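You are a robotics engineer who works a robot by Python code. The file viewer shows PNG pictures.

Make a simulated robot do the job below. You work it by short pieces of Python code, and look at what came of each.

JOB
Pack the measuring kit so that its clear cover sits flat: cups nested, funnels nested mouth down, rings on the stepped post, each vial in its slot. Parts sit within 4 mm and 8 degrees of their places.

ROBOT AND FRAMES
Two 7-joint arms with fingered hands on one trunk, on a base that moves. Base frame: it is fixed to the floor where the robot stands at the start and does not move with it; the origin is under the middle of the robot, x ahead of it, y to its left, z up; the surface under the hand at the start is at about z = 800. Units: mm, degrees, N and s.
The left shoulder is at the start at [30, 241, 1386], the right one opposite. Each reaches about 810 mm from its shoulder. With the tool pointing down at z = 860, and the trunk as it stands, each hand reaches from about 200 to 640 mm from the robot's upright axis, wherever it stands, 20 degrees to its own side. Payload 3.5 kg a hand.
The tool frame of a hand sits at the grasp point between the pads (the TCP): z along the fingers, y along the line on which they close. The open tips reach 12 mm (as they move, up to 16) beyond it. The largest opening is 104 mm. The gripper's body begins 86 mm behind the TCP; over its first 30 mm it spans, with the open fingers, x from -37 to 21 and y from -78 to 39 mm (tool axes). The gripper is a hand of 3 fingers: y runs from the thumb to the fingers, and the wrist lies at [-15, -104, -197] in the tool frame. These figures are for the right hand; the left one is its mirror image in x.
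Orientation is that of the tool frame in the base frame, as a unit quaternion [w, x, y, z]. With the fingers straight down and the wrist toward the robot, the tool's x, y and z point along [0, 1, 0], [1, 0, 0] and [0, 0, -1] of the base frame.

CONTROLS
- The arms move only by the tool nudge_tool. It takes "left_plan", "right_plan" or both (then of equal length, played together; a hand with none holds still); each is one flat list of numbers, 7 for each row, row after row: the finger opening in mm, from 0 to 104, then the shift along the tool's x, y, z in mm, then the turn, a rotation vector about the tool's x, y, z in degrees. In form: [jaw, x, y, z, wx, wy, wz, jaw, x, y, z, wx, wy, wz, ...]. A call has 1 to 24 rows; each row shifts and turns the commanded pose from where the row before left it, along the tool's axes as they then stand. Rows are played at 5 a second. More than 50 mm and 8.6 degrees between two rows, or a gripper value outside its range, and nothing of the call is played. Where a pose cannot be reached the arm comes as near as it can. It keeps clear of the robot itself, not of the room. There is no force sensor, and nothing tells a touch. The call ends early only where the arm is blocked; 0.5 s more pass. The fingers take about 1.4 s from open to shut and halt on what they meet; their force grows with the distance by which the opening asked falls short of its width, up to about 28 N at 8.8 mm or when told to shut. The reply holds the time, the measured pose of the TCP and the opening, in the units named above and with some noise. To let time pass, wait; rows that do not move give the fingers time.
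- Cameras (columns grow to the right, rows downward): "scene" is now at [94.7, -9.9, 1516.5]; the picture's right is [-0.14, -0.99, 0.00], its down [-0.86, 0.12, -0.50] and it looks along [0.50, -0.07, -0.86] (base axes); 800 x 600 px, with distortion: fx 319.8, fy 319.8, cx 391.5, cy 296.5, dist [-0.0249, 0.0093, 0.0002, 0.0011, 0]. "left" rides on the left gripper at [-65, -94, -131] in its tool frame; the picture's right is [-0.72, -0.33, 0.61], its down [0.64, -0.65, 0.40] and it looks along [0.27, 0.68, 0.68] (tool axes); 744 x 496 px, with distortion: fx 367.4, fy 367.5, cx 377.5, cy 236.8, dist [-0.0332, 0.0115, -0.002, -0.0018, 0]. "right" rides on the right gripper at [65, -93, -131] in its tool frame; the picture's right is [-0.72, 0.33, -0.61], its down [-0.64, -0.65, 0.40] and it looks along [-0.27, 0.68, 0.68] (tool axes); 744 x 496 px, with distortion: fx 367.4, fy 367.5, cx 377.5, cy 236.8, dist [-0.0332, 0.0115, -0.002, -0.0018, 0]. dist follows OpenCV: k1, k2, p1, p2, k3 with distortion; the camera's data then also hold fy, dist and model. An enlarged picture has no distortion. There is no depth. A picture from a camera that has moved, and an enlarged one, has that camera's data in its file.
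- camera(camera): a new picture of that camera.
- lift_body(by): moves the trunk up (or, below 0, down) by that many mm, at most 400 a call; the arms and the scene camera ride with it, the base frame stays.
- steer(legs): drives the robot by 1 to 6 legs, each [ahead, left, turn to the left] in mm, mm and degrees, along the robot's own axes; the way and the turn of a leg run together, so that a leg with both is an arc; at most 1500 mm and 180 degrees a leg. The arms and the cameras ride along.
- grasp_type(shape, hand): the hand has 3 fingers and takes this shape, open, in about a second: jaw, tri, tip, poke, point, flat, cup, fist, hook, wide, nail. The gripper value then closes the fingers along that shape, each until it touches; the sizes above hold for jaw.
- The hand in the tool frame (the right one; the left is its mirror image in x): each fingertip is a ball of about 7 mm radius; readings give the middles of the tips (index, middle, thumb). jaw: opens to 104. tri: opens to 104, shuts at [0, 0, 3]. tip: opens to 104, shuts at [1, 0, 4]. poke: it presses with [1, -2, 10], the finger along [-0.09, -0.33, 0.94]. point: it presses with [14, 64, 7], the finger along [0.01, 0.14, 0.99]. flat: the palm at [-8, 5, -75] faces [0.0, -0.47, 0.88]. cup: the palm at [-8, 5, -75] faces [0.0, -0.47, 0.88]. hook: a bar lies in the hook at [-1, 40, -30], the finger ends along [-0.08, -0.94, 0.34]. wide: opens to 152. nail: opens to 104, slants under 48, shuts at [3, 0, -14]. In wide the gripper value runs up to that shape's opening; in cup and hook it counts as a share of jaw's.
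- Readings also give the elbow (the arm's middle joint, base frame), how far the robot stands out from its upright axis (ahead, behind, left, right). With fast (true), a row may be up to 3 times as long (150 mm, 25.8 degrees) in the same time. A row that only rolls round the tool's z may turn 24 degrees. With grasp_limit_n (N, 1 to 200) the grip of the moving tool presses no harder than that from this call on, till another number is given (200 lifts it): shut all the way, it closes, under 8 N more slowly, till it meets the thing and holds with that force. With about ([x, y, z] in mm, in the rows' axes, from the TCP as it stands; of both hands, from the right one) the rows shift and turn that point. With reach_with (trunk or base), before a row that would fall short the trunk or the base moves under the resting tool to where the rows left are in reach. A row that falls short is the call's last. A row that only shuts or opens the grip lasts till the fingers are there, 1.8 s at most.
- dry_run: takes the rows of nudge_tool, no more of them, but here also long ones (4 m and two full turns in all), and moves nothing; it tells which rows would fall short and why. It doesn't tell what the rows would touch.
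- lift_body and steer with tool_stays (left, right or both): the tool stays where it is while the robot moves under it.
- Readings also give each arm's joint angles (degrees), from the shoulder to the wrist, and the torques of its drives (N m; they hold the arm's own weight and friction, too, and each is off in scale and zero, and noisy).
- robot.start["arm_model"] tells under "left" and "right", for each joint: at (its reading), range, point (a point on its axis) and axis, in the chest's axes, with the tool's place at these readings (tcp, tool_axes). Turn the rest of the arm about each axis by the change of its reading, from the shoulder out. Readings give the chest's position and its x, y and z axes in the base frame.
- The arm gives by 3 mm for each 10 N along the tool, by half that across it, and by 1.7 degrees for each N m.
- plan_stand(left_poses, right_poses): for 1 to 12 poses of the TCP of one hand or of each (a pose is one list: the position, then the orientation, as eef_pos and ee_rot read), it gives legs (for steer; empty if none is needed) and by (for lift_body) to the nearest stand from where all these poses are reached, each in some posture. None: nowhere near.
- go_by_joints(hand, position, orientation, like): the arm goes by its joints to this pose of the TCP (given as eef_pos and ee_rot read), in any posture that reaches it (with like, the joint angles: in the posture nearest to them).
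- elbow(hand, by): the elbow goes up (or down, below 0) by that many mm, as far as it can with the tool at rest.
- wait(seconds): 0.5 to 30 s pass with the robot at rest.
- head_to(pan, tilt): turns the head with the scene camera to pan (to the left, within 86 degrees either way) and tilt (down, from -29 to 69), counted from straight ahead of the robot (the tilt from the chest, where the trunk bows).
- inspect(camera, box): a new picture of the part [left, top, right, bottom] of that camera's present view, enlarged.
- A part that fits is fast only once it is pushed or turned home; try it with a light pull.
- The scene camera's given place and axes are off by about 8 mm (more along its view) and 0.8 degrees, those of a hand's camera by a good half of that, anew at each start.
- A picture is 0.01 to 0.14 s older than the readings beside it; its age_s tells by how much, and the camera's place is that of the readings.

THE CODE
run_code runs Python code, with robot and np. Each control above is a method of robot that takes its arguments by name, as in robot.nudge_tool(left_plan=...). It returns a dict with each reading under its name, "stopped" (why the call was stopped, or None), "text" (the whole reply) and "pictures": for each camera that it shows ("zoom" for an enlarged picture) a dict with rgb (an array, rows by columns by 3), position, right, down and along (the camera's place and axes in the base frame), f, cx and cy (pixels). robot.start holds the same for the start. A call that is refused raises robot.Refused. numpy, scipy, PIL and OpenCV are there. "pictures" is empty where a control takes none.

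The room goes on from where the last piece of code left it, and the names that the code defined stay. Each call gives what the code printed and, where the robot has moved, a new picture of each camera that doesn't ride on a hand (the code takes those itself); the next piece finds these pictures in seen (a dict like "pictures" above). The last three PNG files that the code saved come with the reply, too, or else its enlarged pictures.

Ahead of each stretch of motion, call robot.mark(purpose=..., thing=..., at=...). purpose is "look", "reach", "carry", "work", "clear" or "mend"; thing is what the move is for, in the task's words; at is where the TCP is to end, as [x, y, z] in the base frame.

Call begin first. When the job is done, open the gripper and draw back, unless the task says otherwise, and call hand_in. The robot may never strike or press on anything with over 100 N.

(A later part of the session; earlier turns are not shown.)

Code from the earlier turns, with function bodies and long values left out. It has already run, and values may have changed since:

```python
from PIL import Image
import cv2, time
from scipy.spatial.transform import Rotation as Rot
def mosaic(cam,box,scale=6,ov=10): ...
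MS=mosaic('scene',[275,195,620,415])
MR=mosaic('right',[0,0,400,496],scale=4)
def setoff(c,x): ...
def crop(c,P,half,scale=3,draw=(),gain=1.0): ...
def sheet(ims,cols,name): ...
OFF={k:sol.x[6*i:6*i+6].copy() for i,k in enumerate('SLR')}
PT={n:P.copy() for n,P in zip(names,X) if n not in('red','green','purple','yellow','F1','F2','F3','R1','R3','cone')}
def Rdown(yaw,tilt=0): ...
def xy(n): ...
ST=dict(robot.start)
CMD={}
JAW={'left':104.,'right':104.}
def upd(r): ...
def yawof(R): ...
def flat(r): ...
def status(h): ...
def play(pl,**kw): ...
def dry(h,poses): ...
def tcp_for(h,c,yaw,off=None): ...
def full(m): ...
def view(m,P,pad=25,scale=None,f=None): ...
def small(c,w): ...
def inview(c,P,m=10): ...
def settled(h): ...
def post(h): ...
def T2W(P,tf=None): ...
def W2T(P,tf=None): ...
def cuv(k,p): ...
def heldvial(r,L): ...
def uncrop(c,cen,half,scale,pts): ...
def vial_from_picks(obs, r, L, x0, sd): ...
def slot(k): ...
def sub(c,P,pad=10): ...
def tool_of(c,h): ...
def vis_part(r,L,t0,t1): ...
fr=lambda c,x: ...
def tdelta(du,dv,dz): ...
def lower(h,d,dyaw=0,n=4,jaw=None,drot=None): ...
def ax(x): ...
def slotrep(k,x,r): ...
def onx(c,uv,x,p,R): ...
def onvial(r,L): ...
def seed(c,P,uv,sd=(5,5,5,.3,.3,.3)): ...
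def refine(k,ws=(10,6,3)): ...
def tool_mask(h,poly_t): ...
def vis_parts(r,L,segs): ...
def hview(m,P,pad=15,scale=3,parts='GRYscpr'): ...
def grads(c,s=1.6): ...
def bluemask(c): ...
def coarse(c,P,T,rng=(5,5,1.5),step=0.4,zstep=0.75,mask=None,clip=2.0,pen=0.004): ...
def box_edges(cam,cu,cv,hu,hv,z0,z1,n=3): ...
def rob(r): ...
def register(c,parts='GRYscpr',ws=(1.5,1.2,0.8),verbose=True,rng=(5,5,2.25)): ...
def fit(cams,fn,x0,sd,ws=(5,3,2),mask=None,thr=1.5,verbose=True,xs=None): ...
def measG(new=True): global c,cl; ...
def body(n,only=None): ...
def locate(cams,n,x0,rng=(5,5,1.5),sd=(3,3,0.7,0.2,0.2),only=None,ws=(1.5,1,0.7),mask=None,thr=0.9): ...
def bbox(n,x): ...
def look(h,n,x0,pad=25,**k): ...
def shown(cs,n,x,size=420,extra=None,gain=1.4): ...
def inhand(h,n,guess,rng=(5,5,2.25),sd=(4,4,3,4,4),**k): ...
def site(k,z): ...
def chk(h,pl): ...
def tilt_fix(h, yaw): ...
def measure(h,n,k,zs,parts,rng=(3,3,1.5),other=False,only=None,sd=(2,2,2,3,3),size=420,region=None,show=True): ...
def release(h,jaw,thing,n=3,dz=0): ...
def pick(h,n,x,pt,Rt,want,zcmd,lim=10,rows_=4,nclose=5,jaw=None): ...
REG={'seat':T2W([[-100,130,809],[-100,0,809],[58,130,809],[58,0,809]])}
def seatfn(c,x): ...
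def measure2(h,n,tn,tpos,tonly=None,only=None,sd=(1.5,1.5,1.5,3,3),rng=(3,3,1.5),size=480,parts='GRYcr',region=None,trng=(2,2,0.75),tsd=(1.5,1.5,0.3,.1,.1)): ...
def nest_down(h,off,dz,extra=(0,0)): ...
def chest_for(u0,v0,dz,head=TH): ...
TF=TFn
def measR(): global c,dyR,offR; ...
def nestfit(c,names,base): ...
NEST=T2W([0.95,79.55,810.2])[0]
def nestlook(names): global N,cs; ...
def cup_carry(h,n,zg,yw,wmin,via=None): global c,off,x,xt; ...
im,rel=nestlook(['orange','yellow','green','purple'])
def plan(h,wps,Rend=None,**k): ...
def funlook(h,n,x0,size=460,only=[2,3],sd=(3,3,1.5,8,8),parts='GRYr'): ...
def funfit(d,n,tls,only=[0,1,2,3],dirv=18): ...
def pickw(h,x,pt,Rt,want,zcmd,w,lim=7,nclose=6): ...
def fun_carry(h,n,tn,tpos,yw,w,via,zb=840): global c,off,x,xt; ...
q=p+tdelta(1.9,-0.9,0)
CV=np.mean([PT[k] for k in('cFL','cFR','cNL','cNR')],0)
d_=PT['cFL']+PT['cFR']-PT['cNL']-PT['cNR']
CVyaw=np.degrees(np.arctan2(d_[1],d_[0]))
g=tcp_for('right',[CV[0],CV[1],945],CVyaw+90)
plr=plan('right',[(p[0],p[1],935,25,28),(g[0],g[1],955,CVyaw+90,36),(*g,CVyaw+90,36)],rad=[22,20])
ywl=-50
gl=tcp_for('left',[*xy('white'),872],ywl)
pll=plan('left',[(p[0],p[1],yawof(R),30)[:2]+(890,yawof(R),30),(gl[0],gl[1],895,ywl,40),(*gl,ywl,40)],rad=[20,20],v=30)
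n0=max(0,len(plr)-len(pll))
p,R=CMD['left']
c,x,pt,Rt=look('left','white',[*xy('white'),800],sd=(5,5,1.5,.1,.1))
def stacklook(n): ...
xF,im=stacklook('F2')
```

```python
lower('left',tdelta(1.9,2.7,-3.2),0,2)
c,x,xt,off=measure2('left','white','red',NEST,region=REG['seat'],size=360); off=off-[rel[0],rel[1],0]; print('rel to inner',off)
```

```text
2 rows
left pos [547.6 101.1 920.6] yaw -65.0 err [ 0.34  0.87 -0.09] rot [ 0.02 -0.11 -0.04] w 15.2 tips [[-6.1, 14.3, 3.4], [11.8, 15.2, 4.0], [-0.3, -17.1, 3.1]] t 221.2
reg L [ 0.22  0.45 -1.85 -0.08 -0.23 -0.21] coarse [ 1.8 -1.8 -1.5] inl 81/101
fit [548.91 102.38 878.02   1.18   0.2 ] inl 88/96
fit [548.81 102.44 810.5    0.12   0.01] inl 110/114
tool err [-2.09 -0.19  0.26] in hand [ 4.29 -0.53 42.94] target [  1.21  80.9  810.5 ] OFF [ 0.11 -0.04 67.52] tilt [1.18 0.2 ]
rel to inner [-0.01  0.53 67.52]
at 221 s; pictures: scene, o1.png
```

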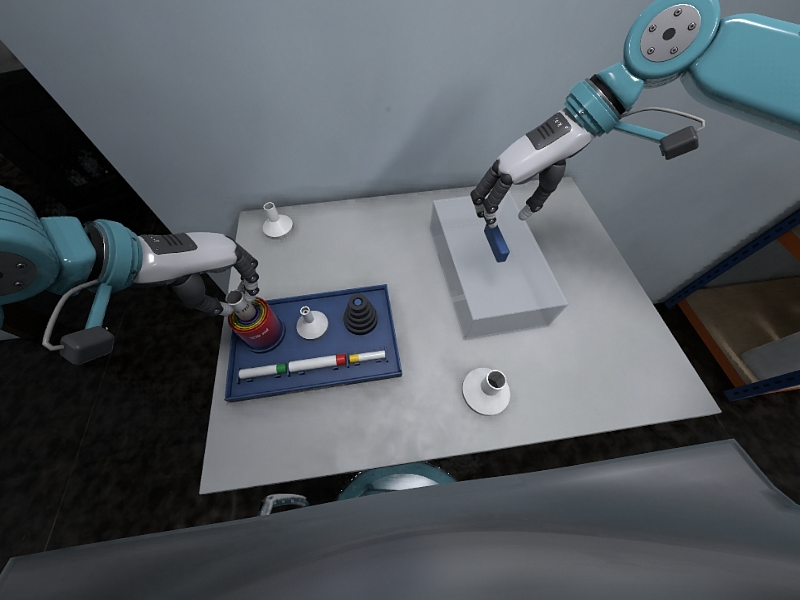

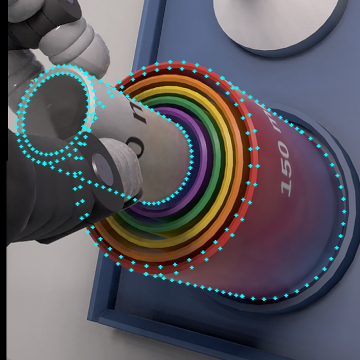

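```python
nest_down('left',off*[1,0.5,1],-31.5)
c,x,xt,off=measure2('left','white','red',NEST,region=REG['seat'],only=[0,1],tonly=[0,2,9],size=300)
assert off[2]<39 and np.abs(x[3:5]).max()<4
release('left',36,'white cup')
p,R=CMD['left']; yw=-62; g=tcp_for('left',[*xy('F3'),886],yw,[2.5,0,0])
robot.mark(purpose='reach',thing='third funnel',at=flat([g[0],g[1],849]))
pl=plan('left',[(p[0],p[1],914,-65,36),(g[0],g[1],912,yw,34),(*g,yw,34)],rad=[18,22],v=42); chk('left',pl+[(g-[0,0,37],Rdown(yw),34)])
play({'left':pl})
c,x,pt,Rt=look('left','F3',[*xy('F3'),800],sd=(5,5,1.5,.1,.1)); print((x[:3]-pt)@Rt)
im,rel=nestlook(['orange','yellow','green','purple','white']); shown([c],'F3',x,300); Image.fromarray(im).save('o2.png')
```

```text
5 rows
left pos [547.4  99.7 889.7] yaw -64.9 err [ 0.2  -0.27  0.51] rot [ 0.02 -0.11  0.07] w 15.2 tips [[-6.1, 14.3, 3.4], [11.8, 15.2, 4.0], [-0.3, -17.1, 3.1]] t 222.6
reg L [ 0.97 -0.46 -1.74 -0.1  -0.22 -0.21] coarse [ 2.2 -0.6  0. ] inl 83/102
fit [549.06 102.59 847.24   1.46  -0.09] inl 60/61
fit [548.86 102.37 810.54   0.08  -0.13] inl 67/83
tool err [-2.09  0.05  0.9 ] in hand [ 4.52 -0.7  42.87] target [  1.28  80.85 810.54] OFF [ 0.13  0.27 36.69] tilt [ 1.46 -0.09]
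3 rows
left pos [547.2  99.5 889.6] yaw -65.0 err [-0.   -0.47  0.41] rot [ 0.02 -0.11 -0.04] w 34.5 tips [[-5.8, 24.5, 3.4], [10.3, 24.0, 4.9], [0.3, -26.0, 2.3]] t 224.4
11 rows
left pos [775.6  27.2 885.5] yaw -62.3 err [-0.43 -0.79 -0.5 ] rot [ 0.11  0.03 -0.34] w 32.6 tips [[-5.8, 25.0, 3.4], [11.1, 23.8, 3.8], [0.3, -26.0, 2.3]] t 226.9
fit [778.95  29.92 799.84   0.08  -0.12] inl 111/125
[ 4.99 -1.39 86.24]
fit [549.74 101.98 810.65   0.04   0.02] inl 119/128
fit [550.26 102.21 814.78   0.01   0.04] inl 80/80
orange rel red [0.44 0.36 4.13]
fit [549.54 102.3  818.72  -0.02   0.12] inl 80/80
yellow rel red [-0.27  0.26  8.07]
fit [549.35 101.81 822.9   -0.08   0.03] inl 80/80
green rel red [-0.34 -0.26 12.25]
fit [549.42 101.67 826.85  -0.01   0.18] inl 80/80
purple rel red [-0.23 -0.38 16.19]
fit [548.95 101.62 830.94  -0.09   0.13] inl 80/80
white rel red [-0.67 -0.55 20.28]
at 227 s; pictures: scene, o1.png, o2.png
```

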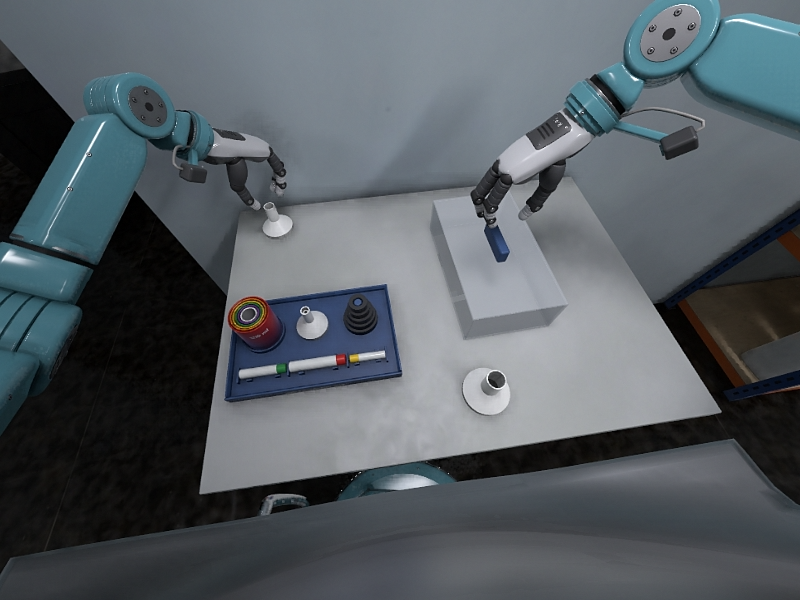

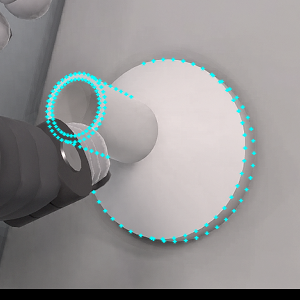

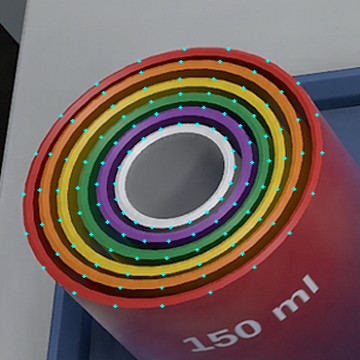

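```python
pickw('left',x,pt,Rt,[4.0,-0.6],850,7)
c,x=inhand('left','F3',[4,-0.6,50],sd=(3,3,1.5,5,5),rng=(6,6,1.5),only=[2,3])
assert ST['left_gripper_width']>8.5
fun_carry('left','F3','F2',xF[:3]+[0.8,0.8,0],-62,7,[],zb=844)
```

```text
4 rows
left pos [777.4  27.4 850.3] yaw -62.3 err [ 0.72 -1.71  0.3 ] rot [ 0.03 -0.11 -0.34] w 32.6 tips [[-5.8, 25.0, 3.4], [11.1, 23.8, 3.8], [0.3, -26.0, 2.3]] t 228.1
6 rows
left pos [777.4  27.5 850.8] yaw -62.3 err [ 0.72 -1.61  0.8 ] rot [ 0.03 -0.11 -0.34] w 11.7 tips [[-5.6, 12.3, 3.6], [11.5, 12.6, 4.0], [-0.2, -15.1, 2.7]] t 230.0
fit [780.45  28.37 800.83   0.2    0.01] inl 45/53
in hand [ 3.74  0.09 50.84] axis [  0.04   0.19 -57.3 ]
13 rows
left pos [523.9  23.3 893.4] yaw -62.1 err [-0.64 -1.34 -1.44] rot [-0.01  0.32 -0.12] w 12.3 tips [[-5.6, 12.3, 3.6], [11.5, 12.6, 4.0], [-1.6, -15.5, 3.0]] t 233.0
reg L [ 0.85  0.79 -1.86 -0.16 -0.29 -0.23] coarse [ 2.2  -1.4  -0.75] inl 96/120
fit [523.75  26.26 844.64   0.81   0.96] inl 52/55
fit [527.35  25.5  810.21   0.02   0.04] inl 36/39
tool err [-3.65 -0.54  0.46] in hand [ 3.84 -0.58 50.63] target [  0.15   1.02 810.21] OFF [-3.67 -0.18 34.44] tilt [0.81 0.96]
at 233 s; pictures: scene, o1.png
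```

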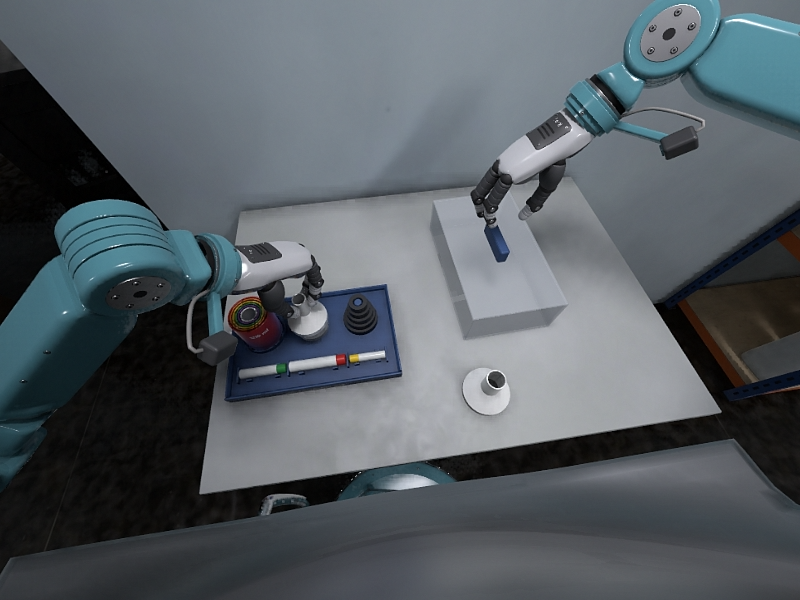

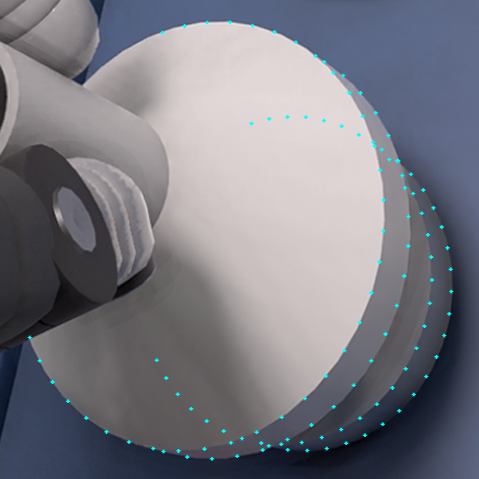

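```python
lower('left',tdelta(2.7,0.3,-4.0),0,2)
c,x,xt,off=measure2('left','F3','F2',xt[:3],region=REG['cone'],only=[2,3],tonly=[2,3],sd=(2,2,1.5,3,3),rng=(3,3,1.5),parts='GRYr',trng=(1.2,1.2,0.75),tsd=(1,1,.3,.1,.1),size=300)
def bore(x,off,hh=35): t=np.radians([x[4],-x[3]])*hh; return off[:2]+W2T([*t,0],[0,0,TF[2]])[0,:2]
print('bore',bore(x,off))
```

```text
2 rows
left pos [526.   23.  890.8] yaw -62.2 err [-1.23 -1.24 -0.04] rot [-0.01  0.31 -0.23] w 12.3 tips [[-5.6, 12.3, 3.6], [11.5, 12.6, 4.0], [0.5, -14.6, 3.1]] t 233.9
reg L [ 0.49  0.5  -2.82 -0.14 -0.35 -0.21] coarse [ 2.6 -1.8 -1.5] inl 91/109
fit [526.29  25.42 840.99   0.79   0.87] inl 51/55
fit [527.4   25.5  810.23   0.02   0.04] inl 36/36
tool err [-3.85 -0.97  0.74] in hand [ 3.83 -0.57 50.57] target [  0.2    1.04 810.23] OFF [-1.05 -0.37 30.76] tilt [0.79 0.87]
bore [-0.42 -0.7 ]
at 234 s; pictures: scene, o1.png
```

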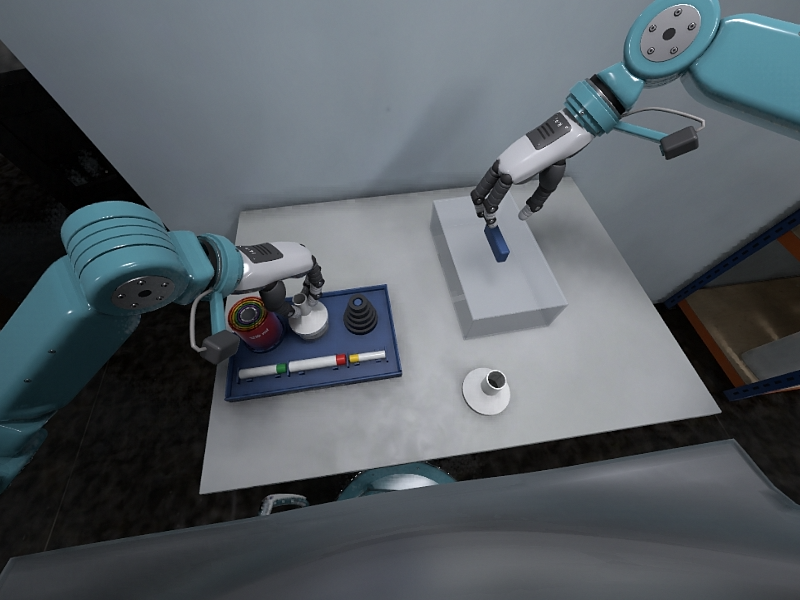

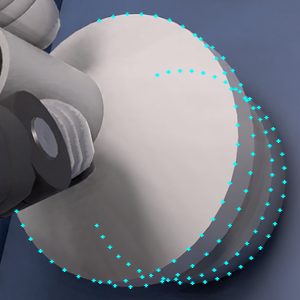

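```python
lower('left',tdelta(0.4,0.3,-30.0),0,6)
c,x,off=measure('left','F3','cone',810,'GRYr',size=300,sd=(2,2,1.5,4,4),rng=(3,3,2.25),only=[2,3],region=REG['cone'])
p,R=CMD['left']; JAW_=JAW['left']
yw=-88; g=tcp_for('left',[*xy('F4'),890],yw,[2.5,0,0])
pl=plan('left',[(p[0],p[1],912,-62,34),(g[0],g[1],910,yw,40),(*g,yw,40)],rad=[20,18],v=42); print(dry('left',pl+[(g-[0,0,37],Rdown(yw),34),(g+[0,0,55],Rdown(yw),34)]))
```

```text
6 rows
left pos [526.7  23.9 860.9] yaw -62.1 err [-0.99 -0.53  0.06] rot [-0.01  0.32 -0.12] w 13.0 tips [[-6.2, 11.0, 3.7], [11.5, 12.6, 4.0], [0.5, -14.6, 3.1]] t 235.4
reg L [ 1.44  1.02 -2.19 -0.13 -0.29 -0.29] coarse [ 2.6 -1.8  0. ] inl 87/107
fit [526.62  27.13 811.39   0.9    1.14] inl 54/56
tool err [-4.    0.03  1.12] in hand [ 4.09 -1.03 50.56] OFF [-0.97  2.41  1.39] tilt [0.9  1.14]
left hand would fall short: row 6, 7, 8, 9, 10, 11, 12, 13, 14 (row 6: the arm would meet the robot's body; short by 8.0 mm and 1.0 degrees; the last pose is in reach with the trunk moved by 200.0 mm; with reach_with the robot looks for a place from which the rows are in reach)
left fingertips at the last pose, as now bent (base frame): [[320.0, -193.0, 942.0], [337.0, -195.0, 942.0], [325.0, -167.0, 943.0]]
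at 235 s; pictures: scene, o1.png
```

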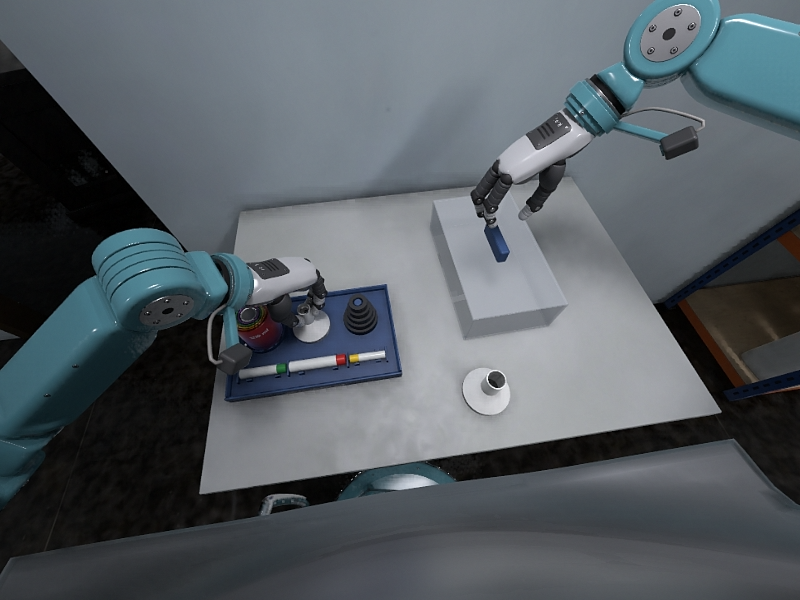

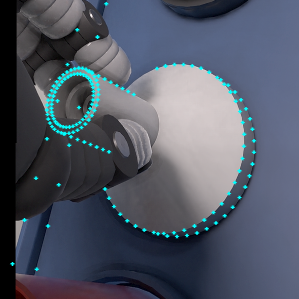

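```python
p,R=CMD['left']; q=p+tdelta(0.8,-1.5,-0.7)
play({'left':[(q,R,7),(q,R,7)]})
release('left',34,'third funnel')
p,R=CMD['left']; play({'left':plan('left',[(p[0],p[1],915,-62,34)])})
robot.mark(purpose='reach',thing='largest funnel',at=flat([g[0],g[1],853]))
r=upd(robot.lift_body(by=190,tool_stays='both')); print(r['stopped'],ST['chest position']); status('left'); status('right'); post('left'); post('right')
p,R=CMD['left']
for yw in (-80,):
    g=tcp_for('left',[*xy('F4'),890],yw,[2.5,0,0])
    pl=plan('left',[(g[0],g[1],912,yw,40),(*g,yw,40)],rad=[18],v=42); print(dry('left',pl+[(g-[0,0,37],Rdown(yw),34),(g+[0,0,55],Rdown(yw),34)]))
```

```text
2 rows
left pos [527.   23.  859.9] yaw -62.1 err [-1.08  0.23 -0.24] rot [-0.01  0.32 -0.12] w 13.0 tips [[-6.2, 11.0, 3.7], [11.5, 12.6, 4.0], [0.5, -14.6, 3.1]] t 236.0
3 rows
left pos [526.9  22.9 859.8] yaw -62.2 err [-1.18  0.13 -0.34] rot [-0.01  0.31 -0.23] w 33.2 tips [[-5.7, 23.8, 4.2], [12.0, 24.2, 3.6], [1.2, -25.2, 2.8]] t 237.8
4 rows
left pos [527.6  22.9 915.6] yaw -62.1 err [-0.48  0.13  0.6 ] rot [-0.17  0.19 -0.12] w 33.2 tips [[-5.7, 23.8, 4.2], [12.0, 24.2, 3.6], [1.2, -25.2, 2.8]] t 239.1
None [127.8, 27.3, 1345.7]
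left pos [528.   21.9 914.5] yaw -62.2 err [-0.08 -0.87 -0.5 ] rot [-0.17  0.19 -0.23] w 33.2 tips [[-5.7, 23.8, 4.2], [12.0, 24.2, 3.6], [1.2, -25.2, 2.8]] t 242.4
right pos [ 515.5 -292.7  945. ] yaw 76.7 err [1.96 0.1  0.  ] rot [0.01 0.11 0.2 ] w 34.4 tips [[6.6, 24.3, 4.0], [-11.1, 24.3, 4.0], [0.2, -25.5, 2.9]] t 242.4
 settled [528.33  22.61 914.45] err [ 0.24 -0.16 -0.55] rot [-0.09  0.19 -0.25]
 settled [ 514.19 -293.89  945.81] err [ 0.65 -1.09  0.81] rot [-0.02  0.11  0.17]
every row is in reach
left fingertips at the last pose, as now bent (base frame): [[323.0, -207.0, 942.0], [340.0, -204.0, 942.0], [322.0, -157.0, 943.0]]
at 242 s; pictures: scene
```

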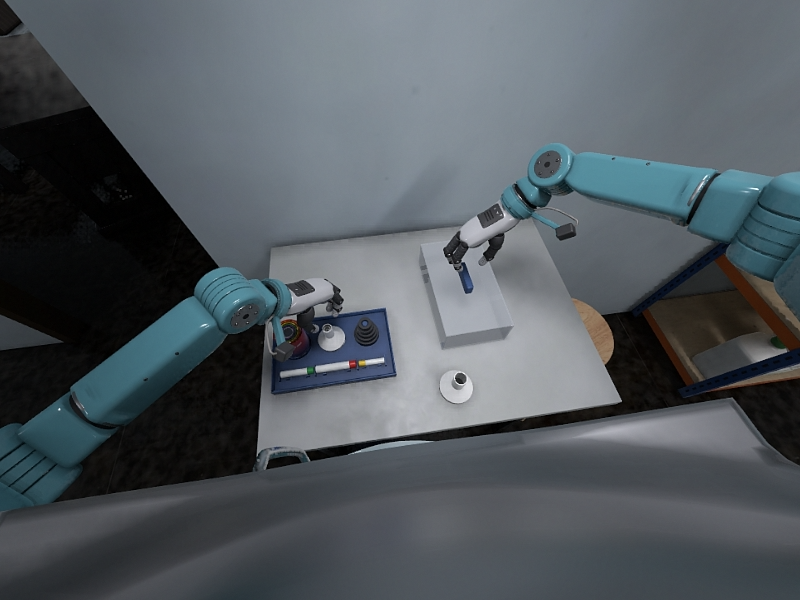

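```python
play({'left':pl})
c,x,pt,Rt=look('left','F4',[*xy('F4'),800],sd=(5,5,1.5,.1,.1)); print((x[:3]-pt)@Rt); shown([c],'F4',x,300)
try:
    xF,im=stacklook('F3'); Image.fromarray(im).save('o2.png')
except Exception as e: print(e)
```

```text
11 rows
left pos [ 322.6 -182.2  891.2] yaw -80.0 err [-3.07  0.03  1.2 ] rot [ 0.31  0.37 -0.02] w 38.6 tips [[-6.2, 27.1, 3.7], [11.2, 26.2, 4.0], [0.1, -25.9, 3.3]] t 245.0
fit [ 328.96 -180.52  800.91    0.07   -0.13] inl 111/129
[ 5.42  0.8  91.67]
reg S [-0.51  1.11  0.38  0.05 -0.04 -0.16] coarse [ 1.  -0.6  0. ] inl 118/205
fit [528.22  24.81 809.76   0.12   0.15] inl 130/148
F3 OFF [ 1.17  0.58 -0.24] [0.12 0.15]
at 245 s; pictures: scene, o1.png, o2.png
```

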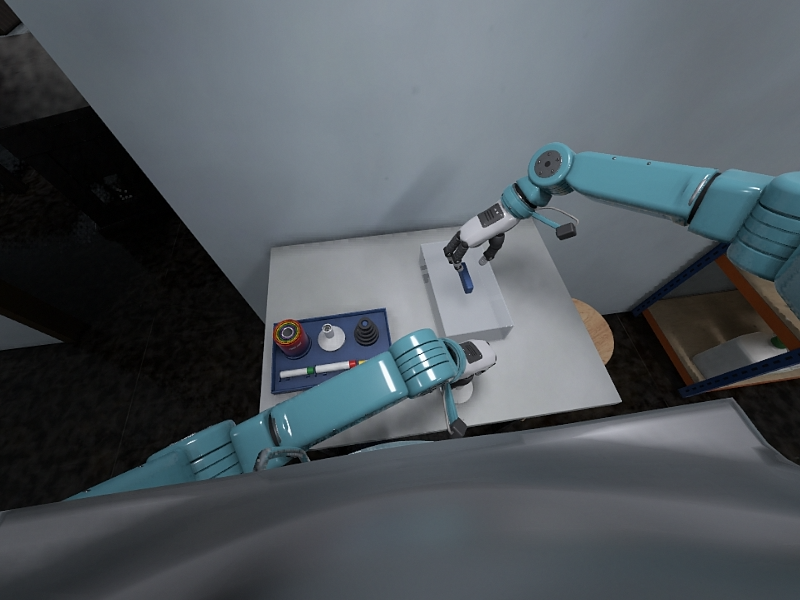

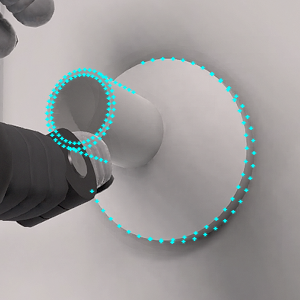

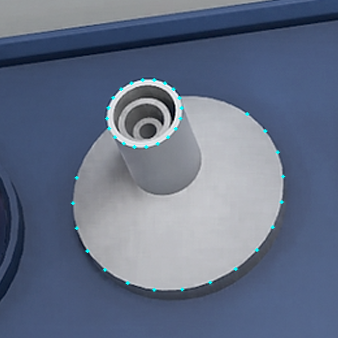

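```python
pickw('left',x,pt,Rt,[4.0,-0.4],853.5,12,lim=8)
c,x=inhand('left','F4',[4,-0.6,54],sd=(3,3,1.5,5,5),rng=(6,6,1.5),only=[2,3])
assert ST['left_gripper_width']>14
fun_carry('left','F4','F3',xF[:3]+[1.0,0,0],-62,12,[],zb=847)
print('bore',bore(x,off))
```

```text
4 rows
left pos [ 324.4 -181.7  853.1] yaw -80.0 err [-2.6   1.17 -0.4 ] rot [ 0.21  0.25 -0.02] w 38.6 tips [[-6.2, 27.1, 3.7], [11.2, 26.2, 4.0], [0.1, -25.9, 3.3]] t 246.2
6 rows
left pos [ 324.6 -181.6  853.1] yaw -80.0 err [-2.4   1.27 -0.4 ] rot [ 0.21  0.25 -0.02] w 21.3 tips [[-6.8, 16.6, 3.0], [11.0, 18.3, 4.3], [0.0, -17.5, 2.5]] t 248.0
fit [ 328.79 -182.69  800.44   -0.67    0.54] inl 44/54
in hand [ 3.86  1.77 53.81] axis [  0.39  -0.78 -57.29]
14 rows
left pos [524.5  24.7 899.3] yaw -62.1 err [-0.5   0.96 -1.5 ] rot [ 0.07 -0.02 -0.09] w 19.5 tips [[-6.6, 16.4, 4.4], [10.8, 17.3, 3.6], [0.5, -18.2, 3.6]] t 251.3
reg L [ 1.07 -0.94 -1.93 -0.18 -0.33 -0.22] coarse [ 3.    0.2  -0.75] inl 105/126
fit [526.21  26.27 847.6    0.35  -0.58] inl 51/54
fit [528.13  24.6  809.82   0.04   0.04] inl 33/38
tool err [-3.47  0.76  0.78] in hand [ 4.59  1.52 54.  ] target [  1.14   0.36 809.82] OFF [-2.29  1.13 37.78] tilt [ 0.35 -0.58]
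bore [-2.58  0.83]
at 251 s; pictures: scene, o1.png
```

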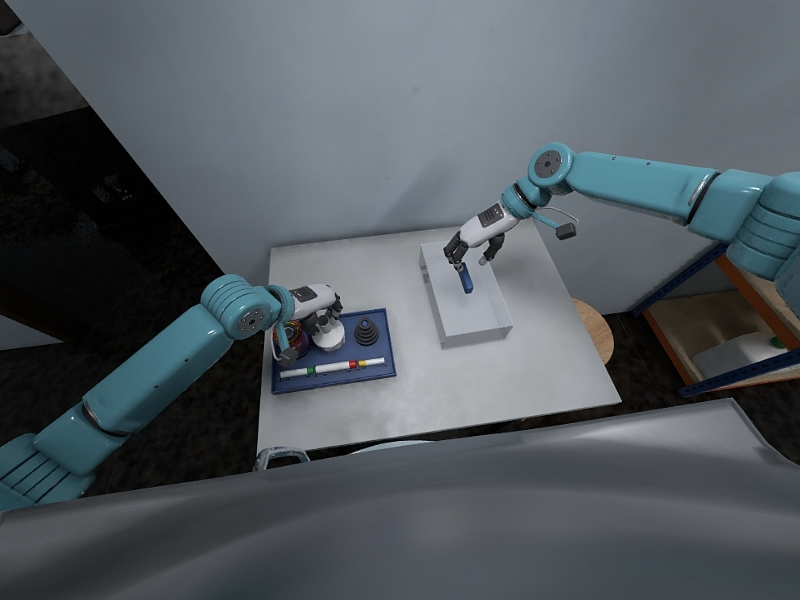

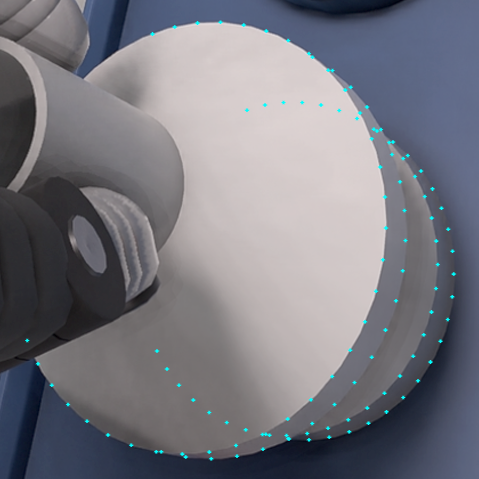

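```python
nest_down('left',[-2.3,1.4],-37.0)
c,x,off=measure('left','F4','cone',810,'GRYr',size=300,sd=(2,2,1.5,4,4),rng=(3,3,2.25),only=[2,3],region=REG['cone'])
```

```text
6 rows
left pos [526.2  20.9 863. ] yaw -62.1 err [-0.67 -0.9  -0.8 ] rot [ 0.07 -0.02 -0.09] w 19.5 tips [[-6.6, 16.4, 4.4], [10.8, 17.3, 3.6], [0.5, -18.2, 3.6]] t 252.8
reg L [-0.19 -0.11 -1.42 -0.19 -0.24 -0.24] coarse [ 1.4 -0.2 -1.5] inl 90/107
fit [527.83  23.68 811.     0.26  -0.32] inl 52/55
tool err [-3.52  0.15  1.22] in hand [ 4.53  1.47 54.02] OFF [ 1.08 -0.61  1.  ] tilt [ 0.26 -0.32]
at 253 s; pictures: scene, o1.png
```

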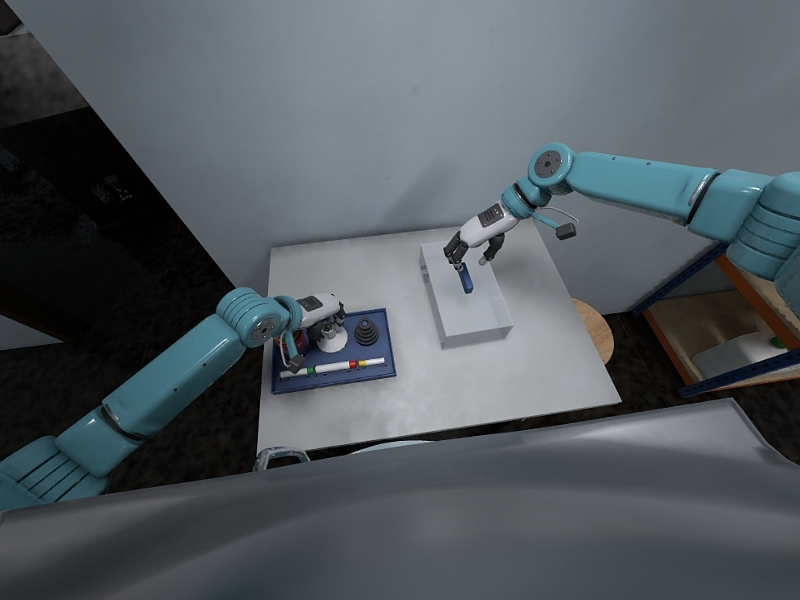

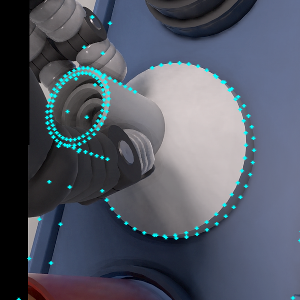

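```python
release('left',40,'largest funnel',dz=-0.8)
p,R=CMD['left']
robot.mark(purpose='clear',thing='largest funnel',at=[440,350,940])
pl=plan('left',[(p[0],p[1],930,-62,40),(440,350,940,-55,40)],rad=[35]); chk('left',pl); play({'left':pl})
cs=view('S',T2W([[-105,-135,800],[60,-135,800],[-105,135,800],[60,135,880],[60,-135,880]]),3,scale=6); register(cs,'GRYr'); S5=cs
x=locate([cs],'F4',site('cone',810),rng=(4,4,0.75),sd=(3,3,.5,1,1)); print('F4',W2T(x[:3]))
x=locate([cs],'red',site('seat',810),rng=(4,4,0.75),sd=(3,3,.5,1,1)); print('red',W2T(x[:3]))
for k,r_,L_ in(('G',7,69.8),('R',8,84.8),('Y',6,54.8)):
    xx=fit([cs],heldvial(r_,L_),[*(slot(k)+[0,0,r_+.5]),TF[2]+90,0],[1,2,.5,1,1],ws=(3,2,1),thr=1.2,verbose=False); slotrep(k,xx,r_)
sheet([crop(cs,T2W([-20,0,830])[0],430,1.1,[],1.3)[150:800]],1,'o1.png')
Image.fromarray(full('R').rgb).save('o2.png')
```

```text
3 rows
left pos [525.5  21.7 863.1] yaw -62.1 err [-1.37 -0.1   0.1 ] rot [ 0.07 -0.02 -0.09] w 38.4 tips [[-6.0, 26.8, 3.8], [10.5, 26.9, 3.6], [-0.4, -27.3, 3.4]] t 254.6
13 rows
left pos [439.8 349.8 940.7] yaw -55.3 err [-0.2 -0.2  0.7] rot [ 0.    0.   -0.31] w 38.2 tips [[-6.0, 26.8, 3.8], [10.5, 26.9, 3.6], [-0.4, -27.3, 3.4]] t 257.7
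reg S [-0.35  1.66 -0.26  0.04 -0.08 -0.3 ] coarse [ 1.4 -0.6  0. ] inl 176/272
fit [527.25  23.47 810.18   0.15   0.09] inl 132/147
F4 [[  0.58  -0.96 810.18]]
fit [548.44 102.29 810.69   0.21  -0.01] inl 107/126
red [[  0.89  80.66 810.69]]
G off [ 0.51 -0.55  0.3 ] yaw -0.1 pitch -0.6
R off [ 0.32 -0.48  0.63] yaw 0.0 pitch -0.2
Y off [ 0.01 -0.59  0.15] yaw -0.4 pitch -0.0
at 258 s; pictures: scene, o1.png, o2.png
```

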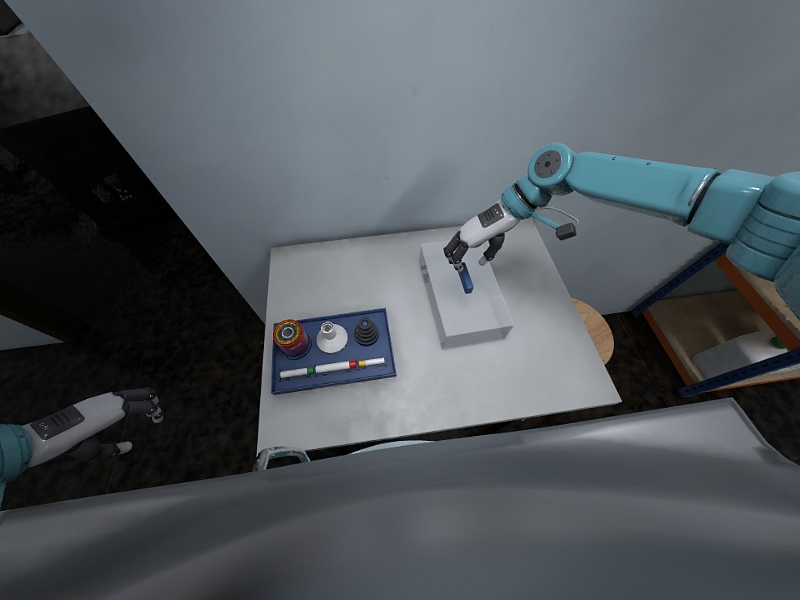

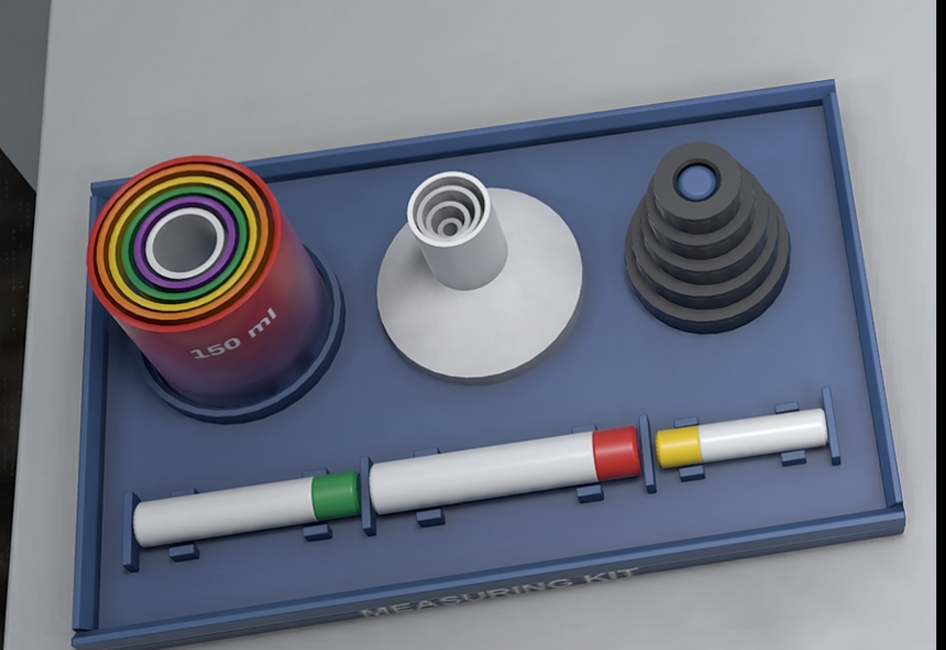

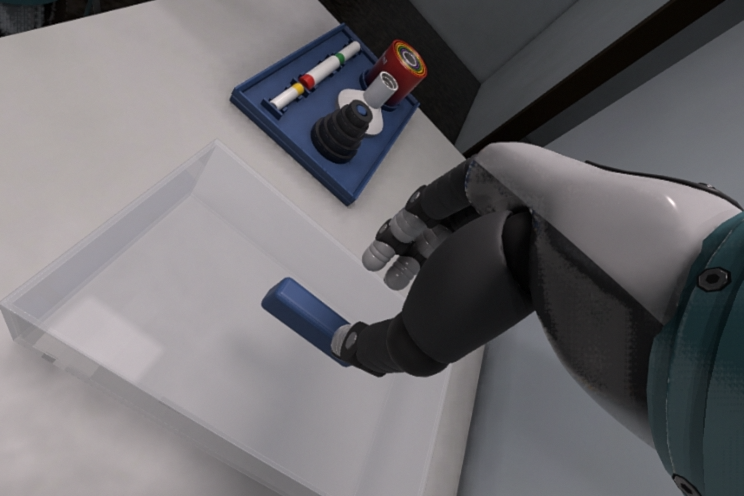

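```python
CD=dict(L=122.75,W=72.65,H=73.6,hl=35.,hw=7.5,hh=26.)
def cover_R(x): return Rot.from_rotvec(np.radians([x[4],x[5],0])).as_matrix()@Rot.from_euler('z',x[3],degrees=True).as_matrix()
def cover_curves(c,x,D=None,parts='tbvh',x0=None):
    D=D or CD; Rc=cover_R(x); xr=x if x0 is None else x0; cam=cover_R(xr).T@(c.pos-np.array(xr[:3])); P=[];T=[]
    def seg(a,b,n):
        a=np.array(a,float);b=np.array(b,float); t=np.linspace(0.06,0.94,n)[:,None]; P.append(a+(b-a)*t); T.append(np.tile((b-a)/np.linalg.norm(b-a),(n,1)))
    def bx(L,Wd,z0,z1,n,m,top,bot,ver,ins=0.,only_sil=False):
        fa={s:cam[0]*s>L for s in(1,-1)}; fb={s:cam[1]*s>Wd for s in(1,-1)}
        for s in(1,-1):
            if top and not(only_sil and fa[s]): seg([s*(L-ins),-Wd,z1-ins],[s*(L-ins),Wd,z1-ins],m)
            if top and not(only_sil and fb[s]): seg([-L,s*(Wd-ins),z1-ins],[L,s*(Wd-ins),z1-ins],n)
            if bot and fa[s]: seg([s*(L-ins),-Wd,z0+ins],[s*(L-ins),Wd,z0+ins],m)
            if bot and fb[s]: seg([-L,s*(Wd-ins),z0+ins],[L,s*(Wd-ins),z0+ins],n)
            for s2 in(1,-1):
                if ver and fa[s]!=fb[s2]: seg([s*(L-ins),s2*(Wd-ins),z0],[s*(L-ins),s2*(Wd-ins),z1],max(4,m//2))
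    bx(D['L'],D['W'],0,D['H'],24,16,'t' in parts,'b' in parts,'v' in parts)
    if 'h' in parts: bx(D['hl'],D['hw'],D['H'],D['H']+D['hh'],14,4,1,1,1,0.7,True)
    return np.array(x[:3])+np.vstack(P)@Rc.T,np.vstack(T)@Rc.T
xc0=np.array([CV[0],CV[1],800,CVyaw,0,0])
cR=mosaic('right',[0,0,500,496],scale=3); cR.mount='R'; register(cR,'GRYr')
cS=view('S',cover_curves(full('S'),xc0)[0],6,scale=6); cS.dv=S5.dv; setoff(cS,OFF['S']+S5.dv)
keys=['hl','hw','hh']
fn=lambda c,x: cover_curves(c,[x[0],x[1],800,x[2],0,0],{**CD,**dict(zip(keys,x[3:]))},'h',xc0)
xh=fit([cR,cS,MS,MR],fn,[CV[0],CV[1],CVyaw,35,7.5,26],[3,3,1,3,2,3],ws=(6,4,2,1),thr=2)
CD.update(dict(zip(keys,xh[3:])))
fn=lambda c,x: cover_curves(c,[x[0],x[1],800,x[2],0,0],{**CD,**dict(zip('LWH',x[3:]))},'tbv',xc0)
xb=fit([MS,MR],fn,[CV[0],CV[1],CVyaw,122.75,72.65,73.6],[2,2,1,1,1,1],ws=(2,1.5,1),thr=0.5)
xb2=fit([cR,cS],fn,[xh[0],xh[1],CVyaw,122.75,72.65,73.6],[2,2,1,.3,.3,.3],ws=(3,2,1.5,1),thr=0.5)
xc=np.array([xh[0],xh[1],800,xb2[2],0,0])
im=(255*(small(cR,760)/255.)**1.0).astype(np.uint8); s=760/cR.rgb.shape[1]
for v in cR.proj(cover_curves(cR,xc)[0])*s: cv2.circle(im,(int(v[0]*4),int(v[1]*4)),4,(255,0,0),-1,cv2.LINE_AA,2)
sheet([im,crop(cS,xc[:3]+[0,0,50],400,0.9,[cover_curves(cS,xc)[0]])],2,'o1.png')
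```

```text
reg R [-2.58 -2.77 -0.95  0.21 -0.09 -0.42] coarse [ 1.   0.2 -1.5] inl 190/262
fit [ 514.98 -293.33  -13.67   35.14    7.98   25.94] inl 61/107
fit [ 516.25 -293.2   -13.51  123.52   72.75   73.44] inl 185/246
fit [ 513.97 -292.69  -13.98  122.37   73.3    71.97] inl 138/209
at 258 s; pictures: o1.png
```

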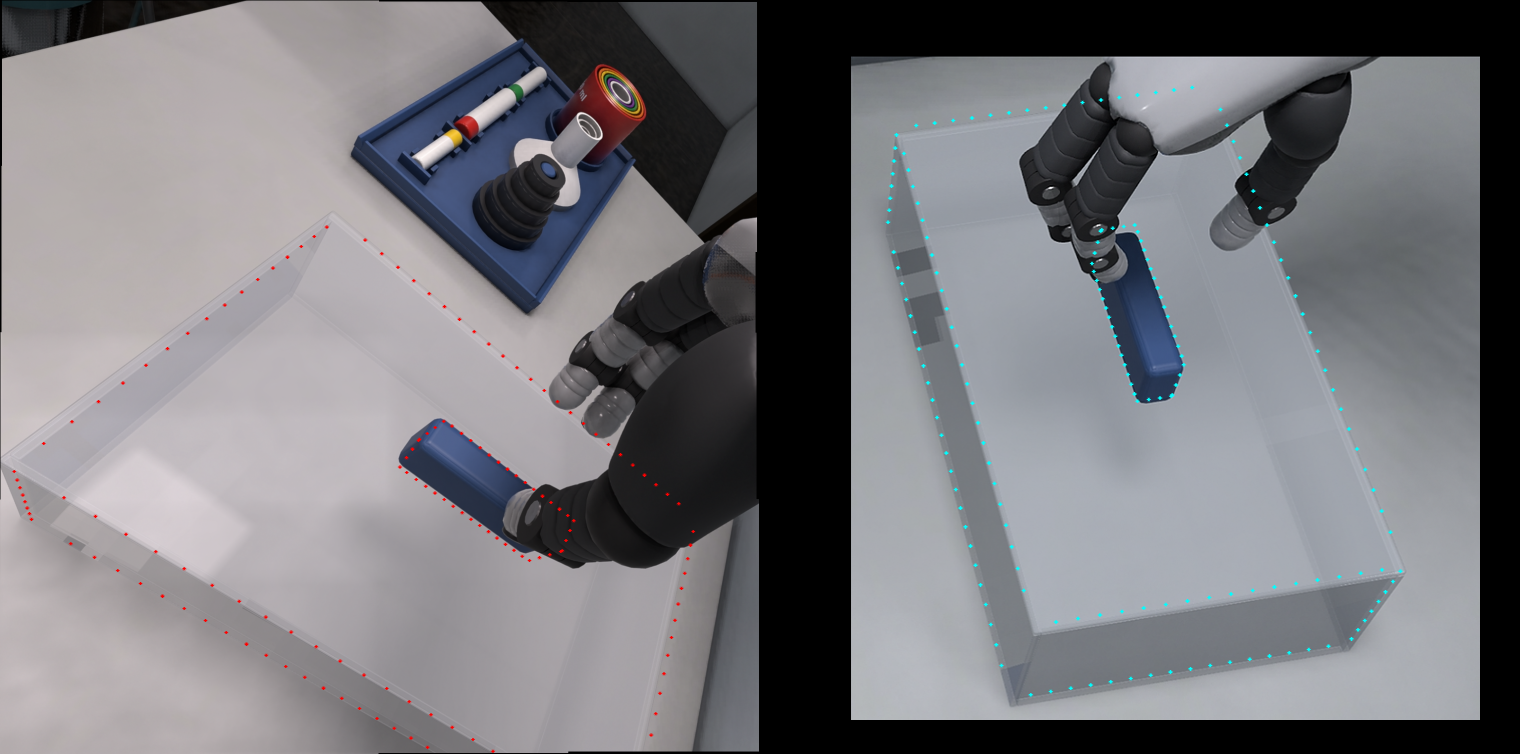

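```python
CD.update(hl=35,hw=8,hh=26,L=123,W=73,H=74)
cR.dv=np.zeros(6); setoff(cR,OFF['R']); setoff(cS,OFF['S'])
def fit_cover(cams,x0,sd,parts='tbvh',rng=(6,6,1.5),ws=(2,1.5,1),thr=0.6):
    x0=np.array(x0,float); P,T=cover_curves(cams[0],x0,parts=parts); k=inview(cams[0],P); d,_=coarse(cams[0],P[k],T[k],rng=rng,clip=1.5); xs=x0.copy(); xs[:3]+=d
    return fit(cams,lambda c,x:cover_curves(c,x,parts=parts,x0=x0),x0,sd,ws=ws,thr=thr,xs=xs)
xc=fit_cover([cR],[CV[0],CV[1],800,CVyaw,0,0],[5,5,1.5,1,.15,.15])
xs_=fit_cover([cS],[CV[0],CV[1],800,CVyaw,0,0],[5,5,.5,1,.1,.1])
pt,Rt=tool_of(cR,'right'); print((xc[:3]+[0,0,100]-pt)@Rt,xc[3]+90-yawof(Rt))
def drawc(c,x,w,parts='tbvh',extra=None):
    im=small(c,w).copy(); s=w/c.rgb.shape[1]
    for v in c.proj(cover_curves(c,x,parts=parts)[0])*s: cv2.circle(im,(int(v[0]*4),int(v[1]*4)),4,(255,0,0),-1,cv2.LINE_AA,2)
    if extra is not None:
        for v in c.proj(extra)*s: cv2.circle(im,(int(v[0]*4),int(v[1]*4)),4,(0,255,255),-1,cv2.LINE_AA,2)
    return im
sheet([drawc(cR,xc,760)[180:],drawc(cS,xs_,520)],2,'o1.png')
```

```text
fit [ 515.13 -293.37  800.35  -13.56    0.13    0.15] inl 85/103
fit [ 514.79 -292.03  800.6   -13.55    0.09    0.29] inl 117/158
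[-1.33  1.34 45.43] -0.19731119097549765
at 258 s; pictures: o1.png
```

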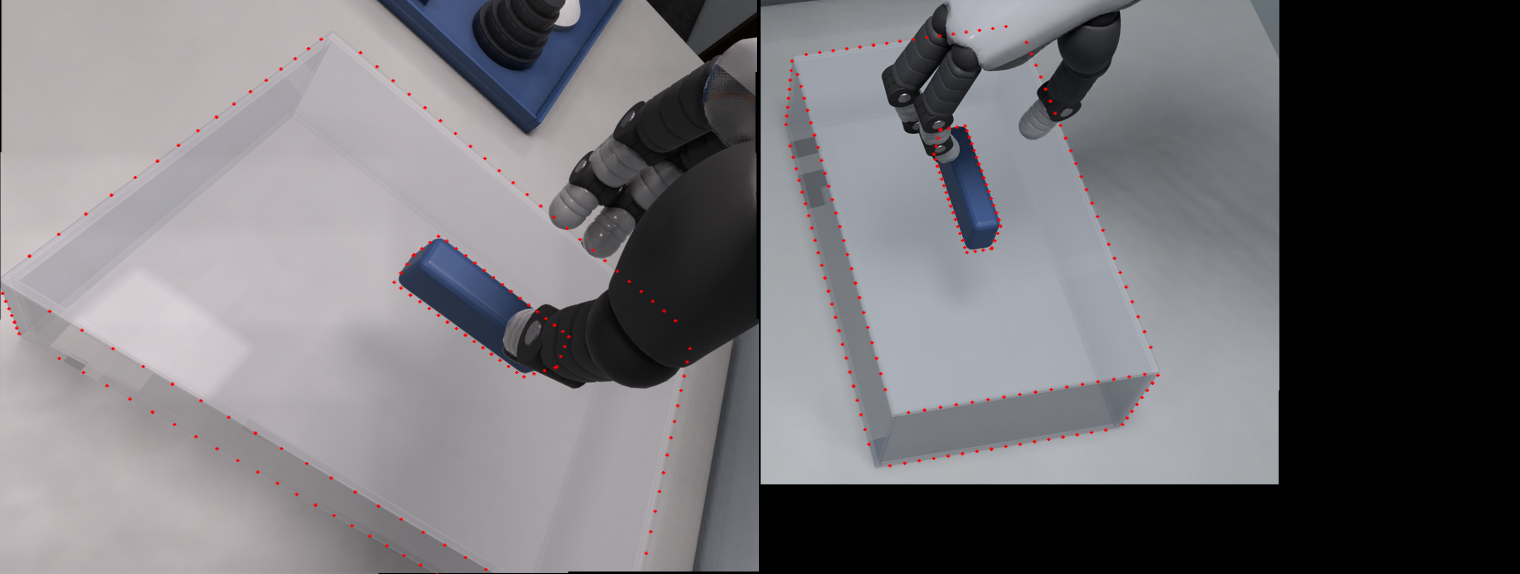

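```python
robot.mark(purpose='reach',thing='clear cover',at=flat([xc[0],xc[1],891]))
d=(xc[:3]-Rt@np.array([-1.3,-0.3,0]))-pt; d[2]=890.3-CMD['right'][0][2]
lower('right',d,-0.2,5); p,R=CMD['right']; play({'right':[(p,R,0)]*5},grasp_limit_n=22)
assert ST['right_gripper_width']>3
robot.mark(purpose='carry',thing='clear cover',at=flat(T2W([-21.75,0,901])[0]))
play({'right':[(p+[0,0,z],R,0) for z in (4,11,19,26)]})
p,R=settled('right'); x0=np.r_[p+R@[-1.3,-1,91],yawof(R)-90,0,0]
cR=mosaic('right',[0,60,480,496],scale=3); cR.mount='R'; setoff(cR,OFF['R']); cS=view('S',cover_curves(full('S'),x0)[0],6,scale=6)
sheet([drawc(cR,x0,700),drawc(cS,x0,560)],2,'o1.png')
```

```text
5 rows
right pos [ 513.4 -293.5  891.2] yaw 76.6 err [-0.44 -2.29  0.9 ] rot [0.03 0.23 0.28] w 34.4 tips [[6.6, 24.3, 4.0], [-11.1, 24.3, 4.0], [0.2, -25.5, 2.9]] t 258.9
5 rows
right pos [ 513.  -293.7  891.1] yaw 76.7 err [-0.84 -2.49  0.8 ] rot [-0.09  0.24  0.4 ] w 10.7 tips [[4.7, 12.1, 4.9], [-11.5, 11.7, 3.8], [0.1, -12.4, 3.4]] t 261.1
4 rows
right pos [ 515.4 -292.9  917.3] yaw 76.7 err [ 1.56 -1.69  1.  ] rot [0.01 0.11 0.4 ] w 10.6 tips [[4.7, 12.1, 4.9], [-11.5, 11.7, 3.8], [0.1, -12.4, 3.4]] t 262.4
at 262 s; pictures: scene, o1.png
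```

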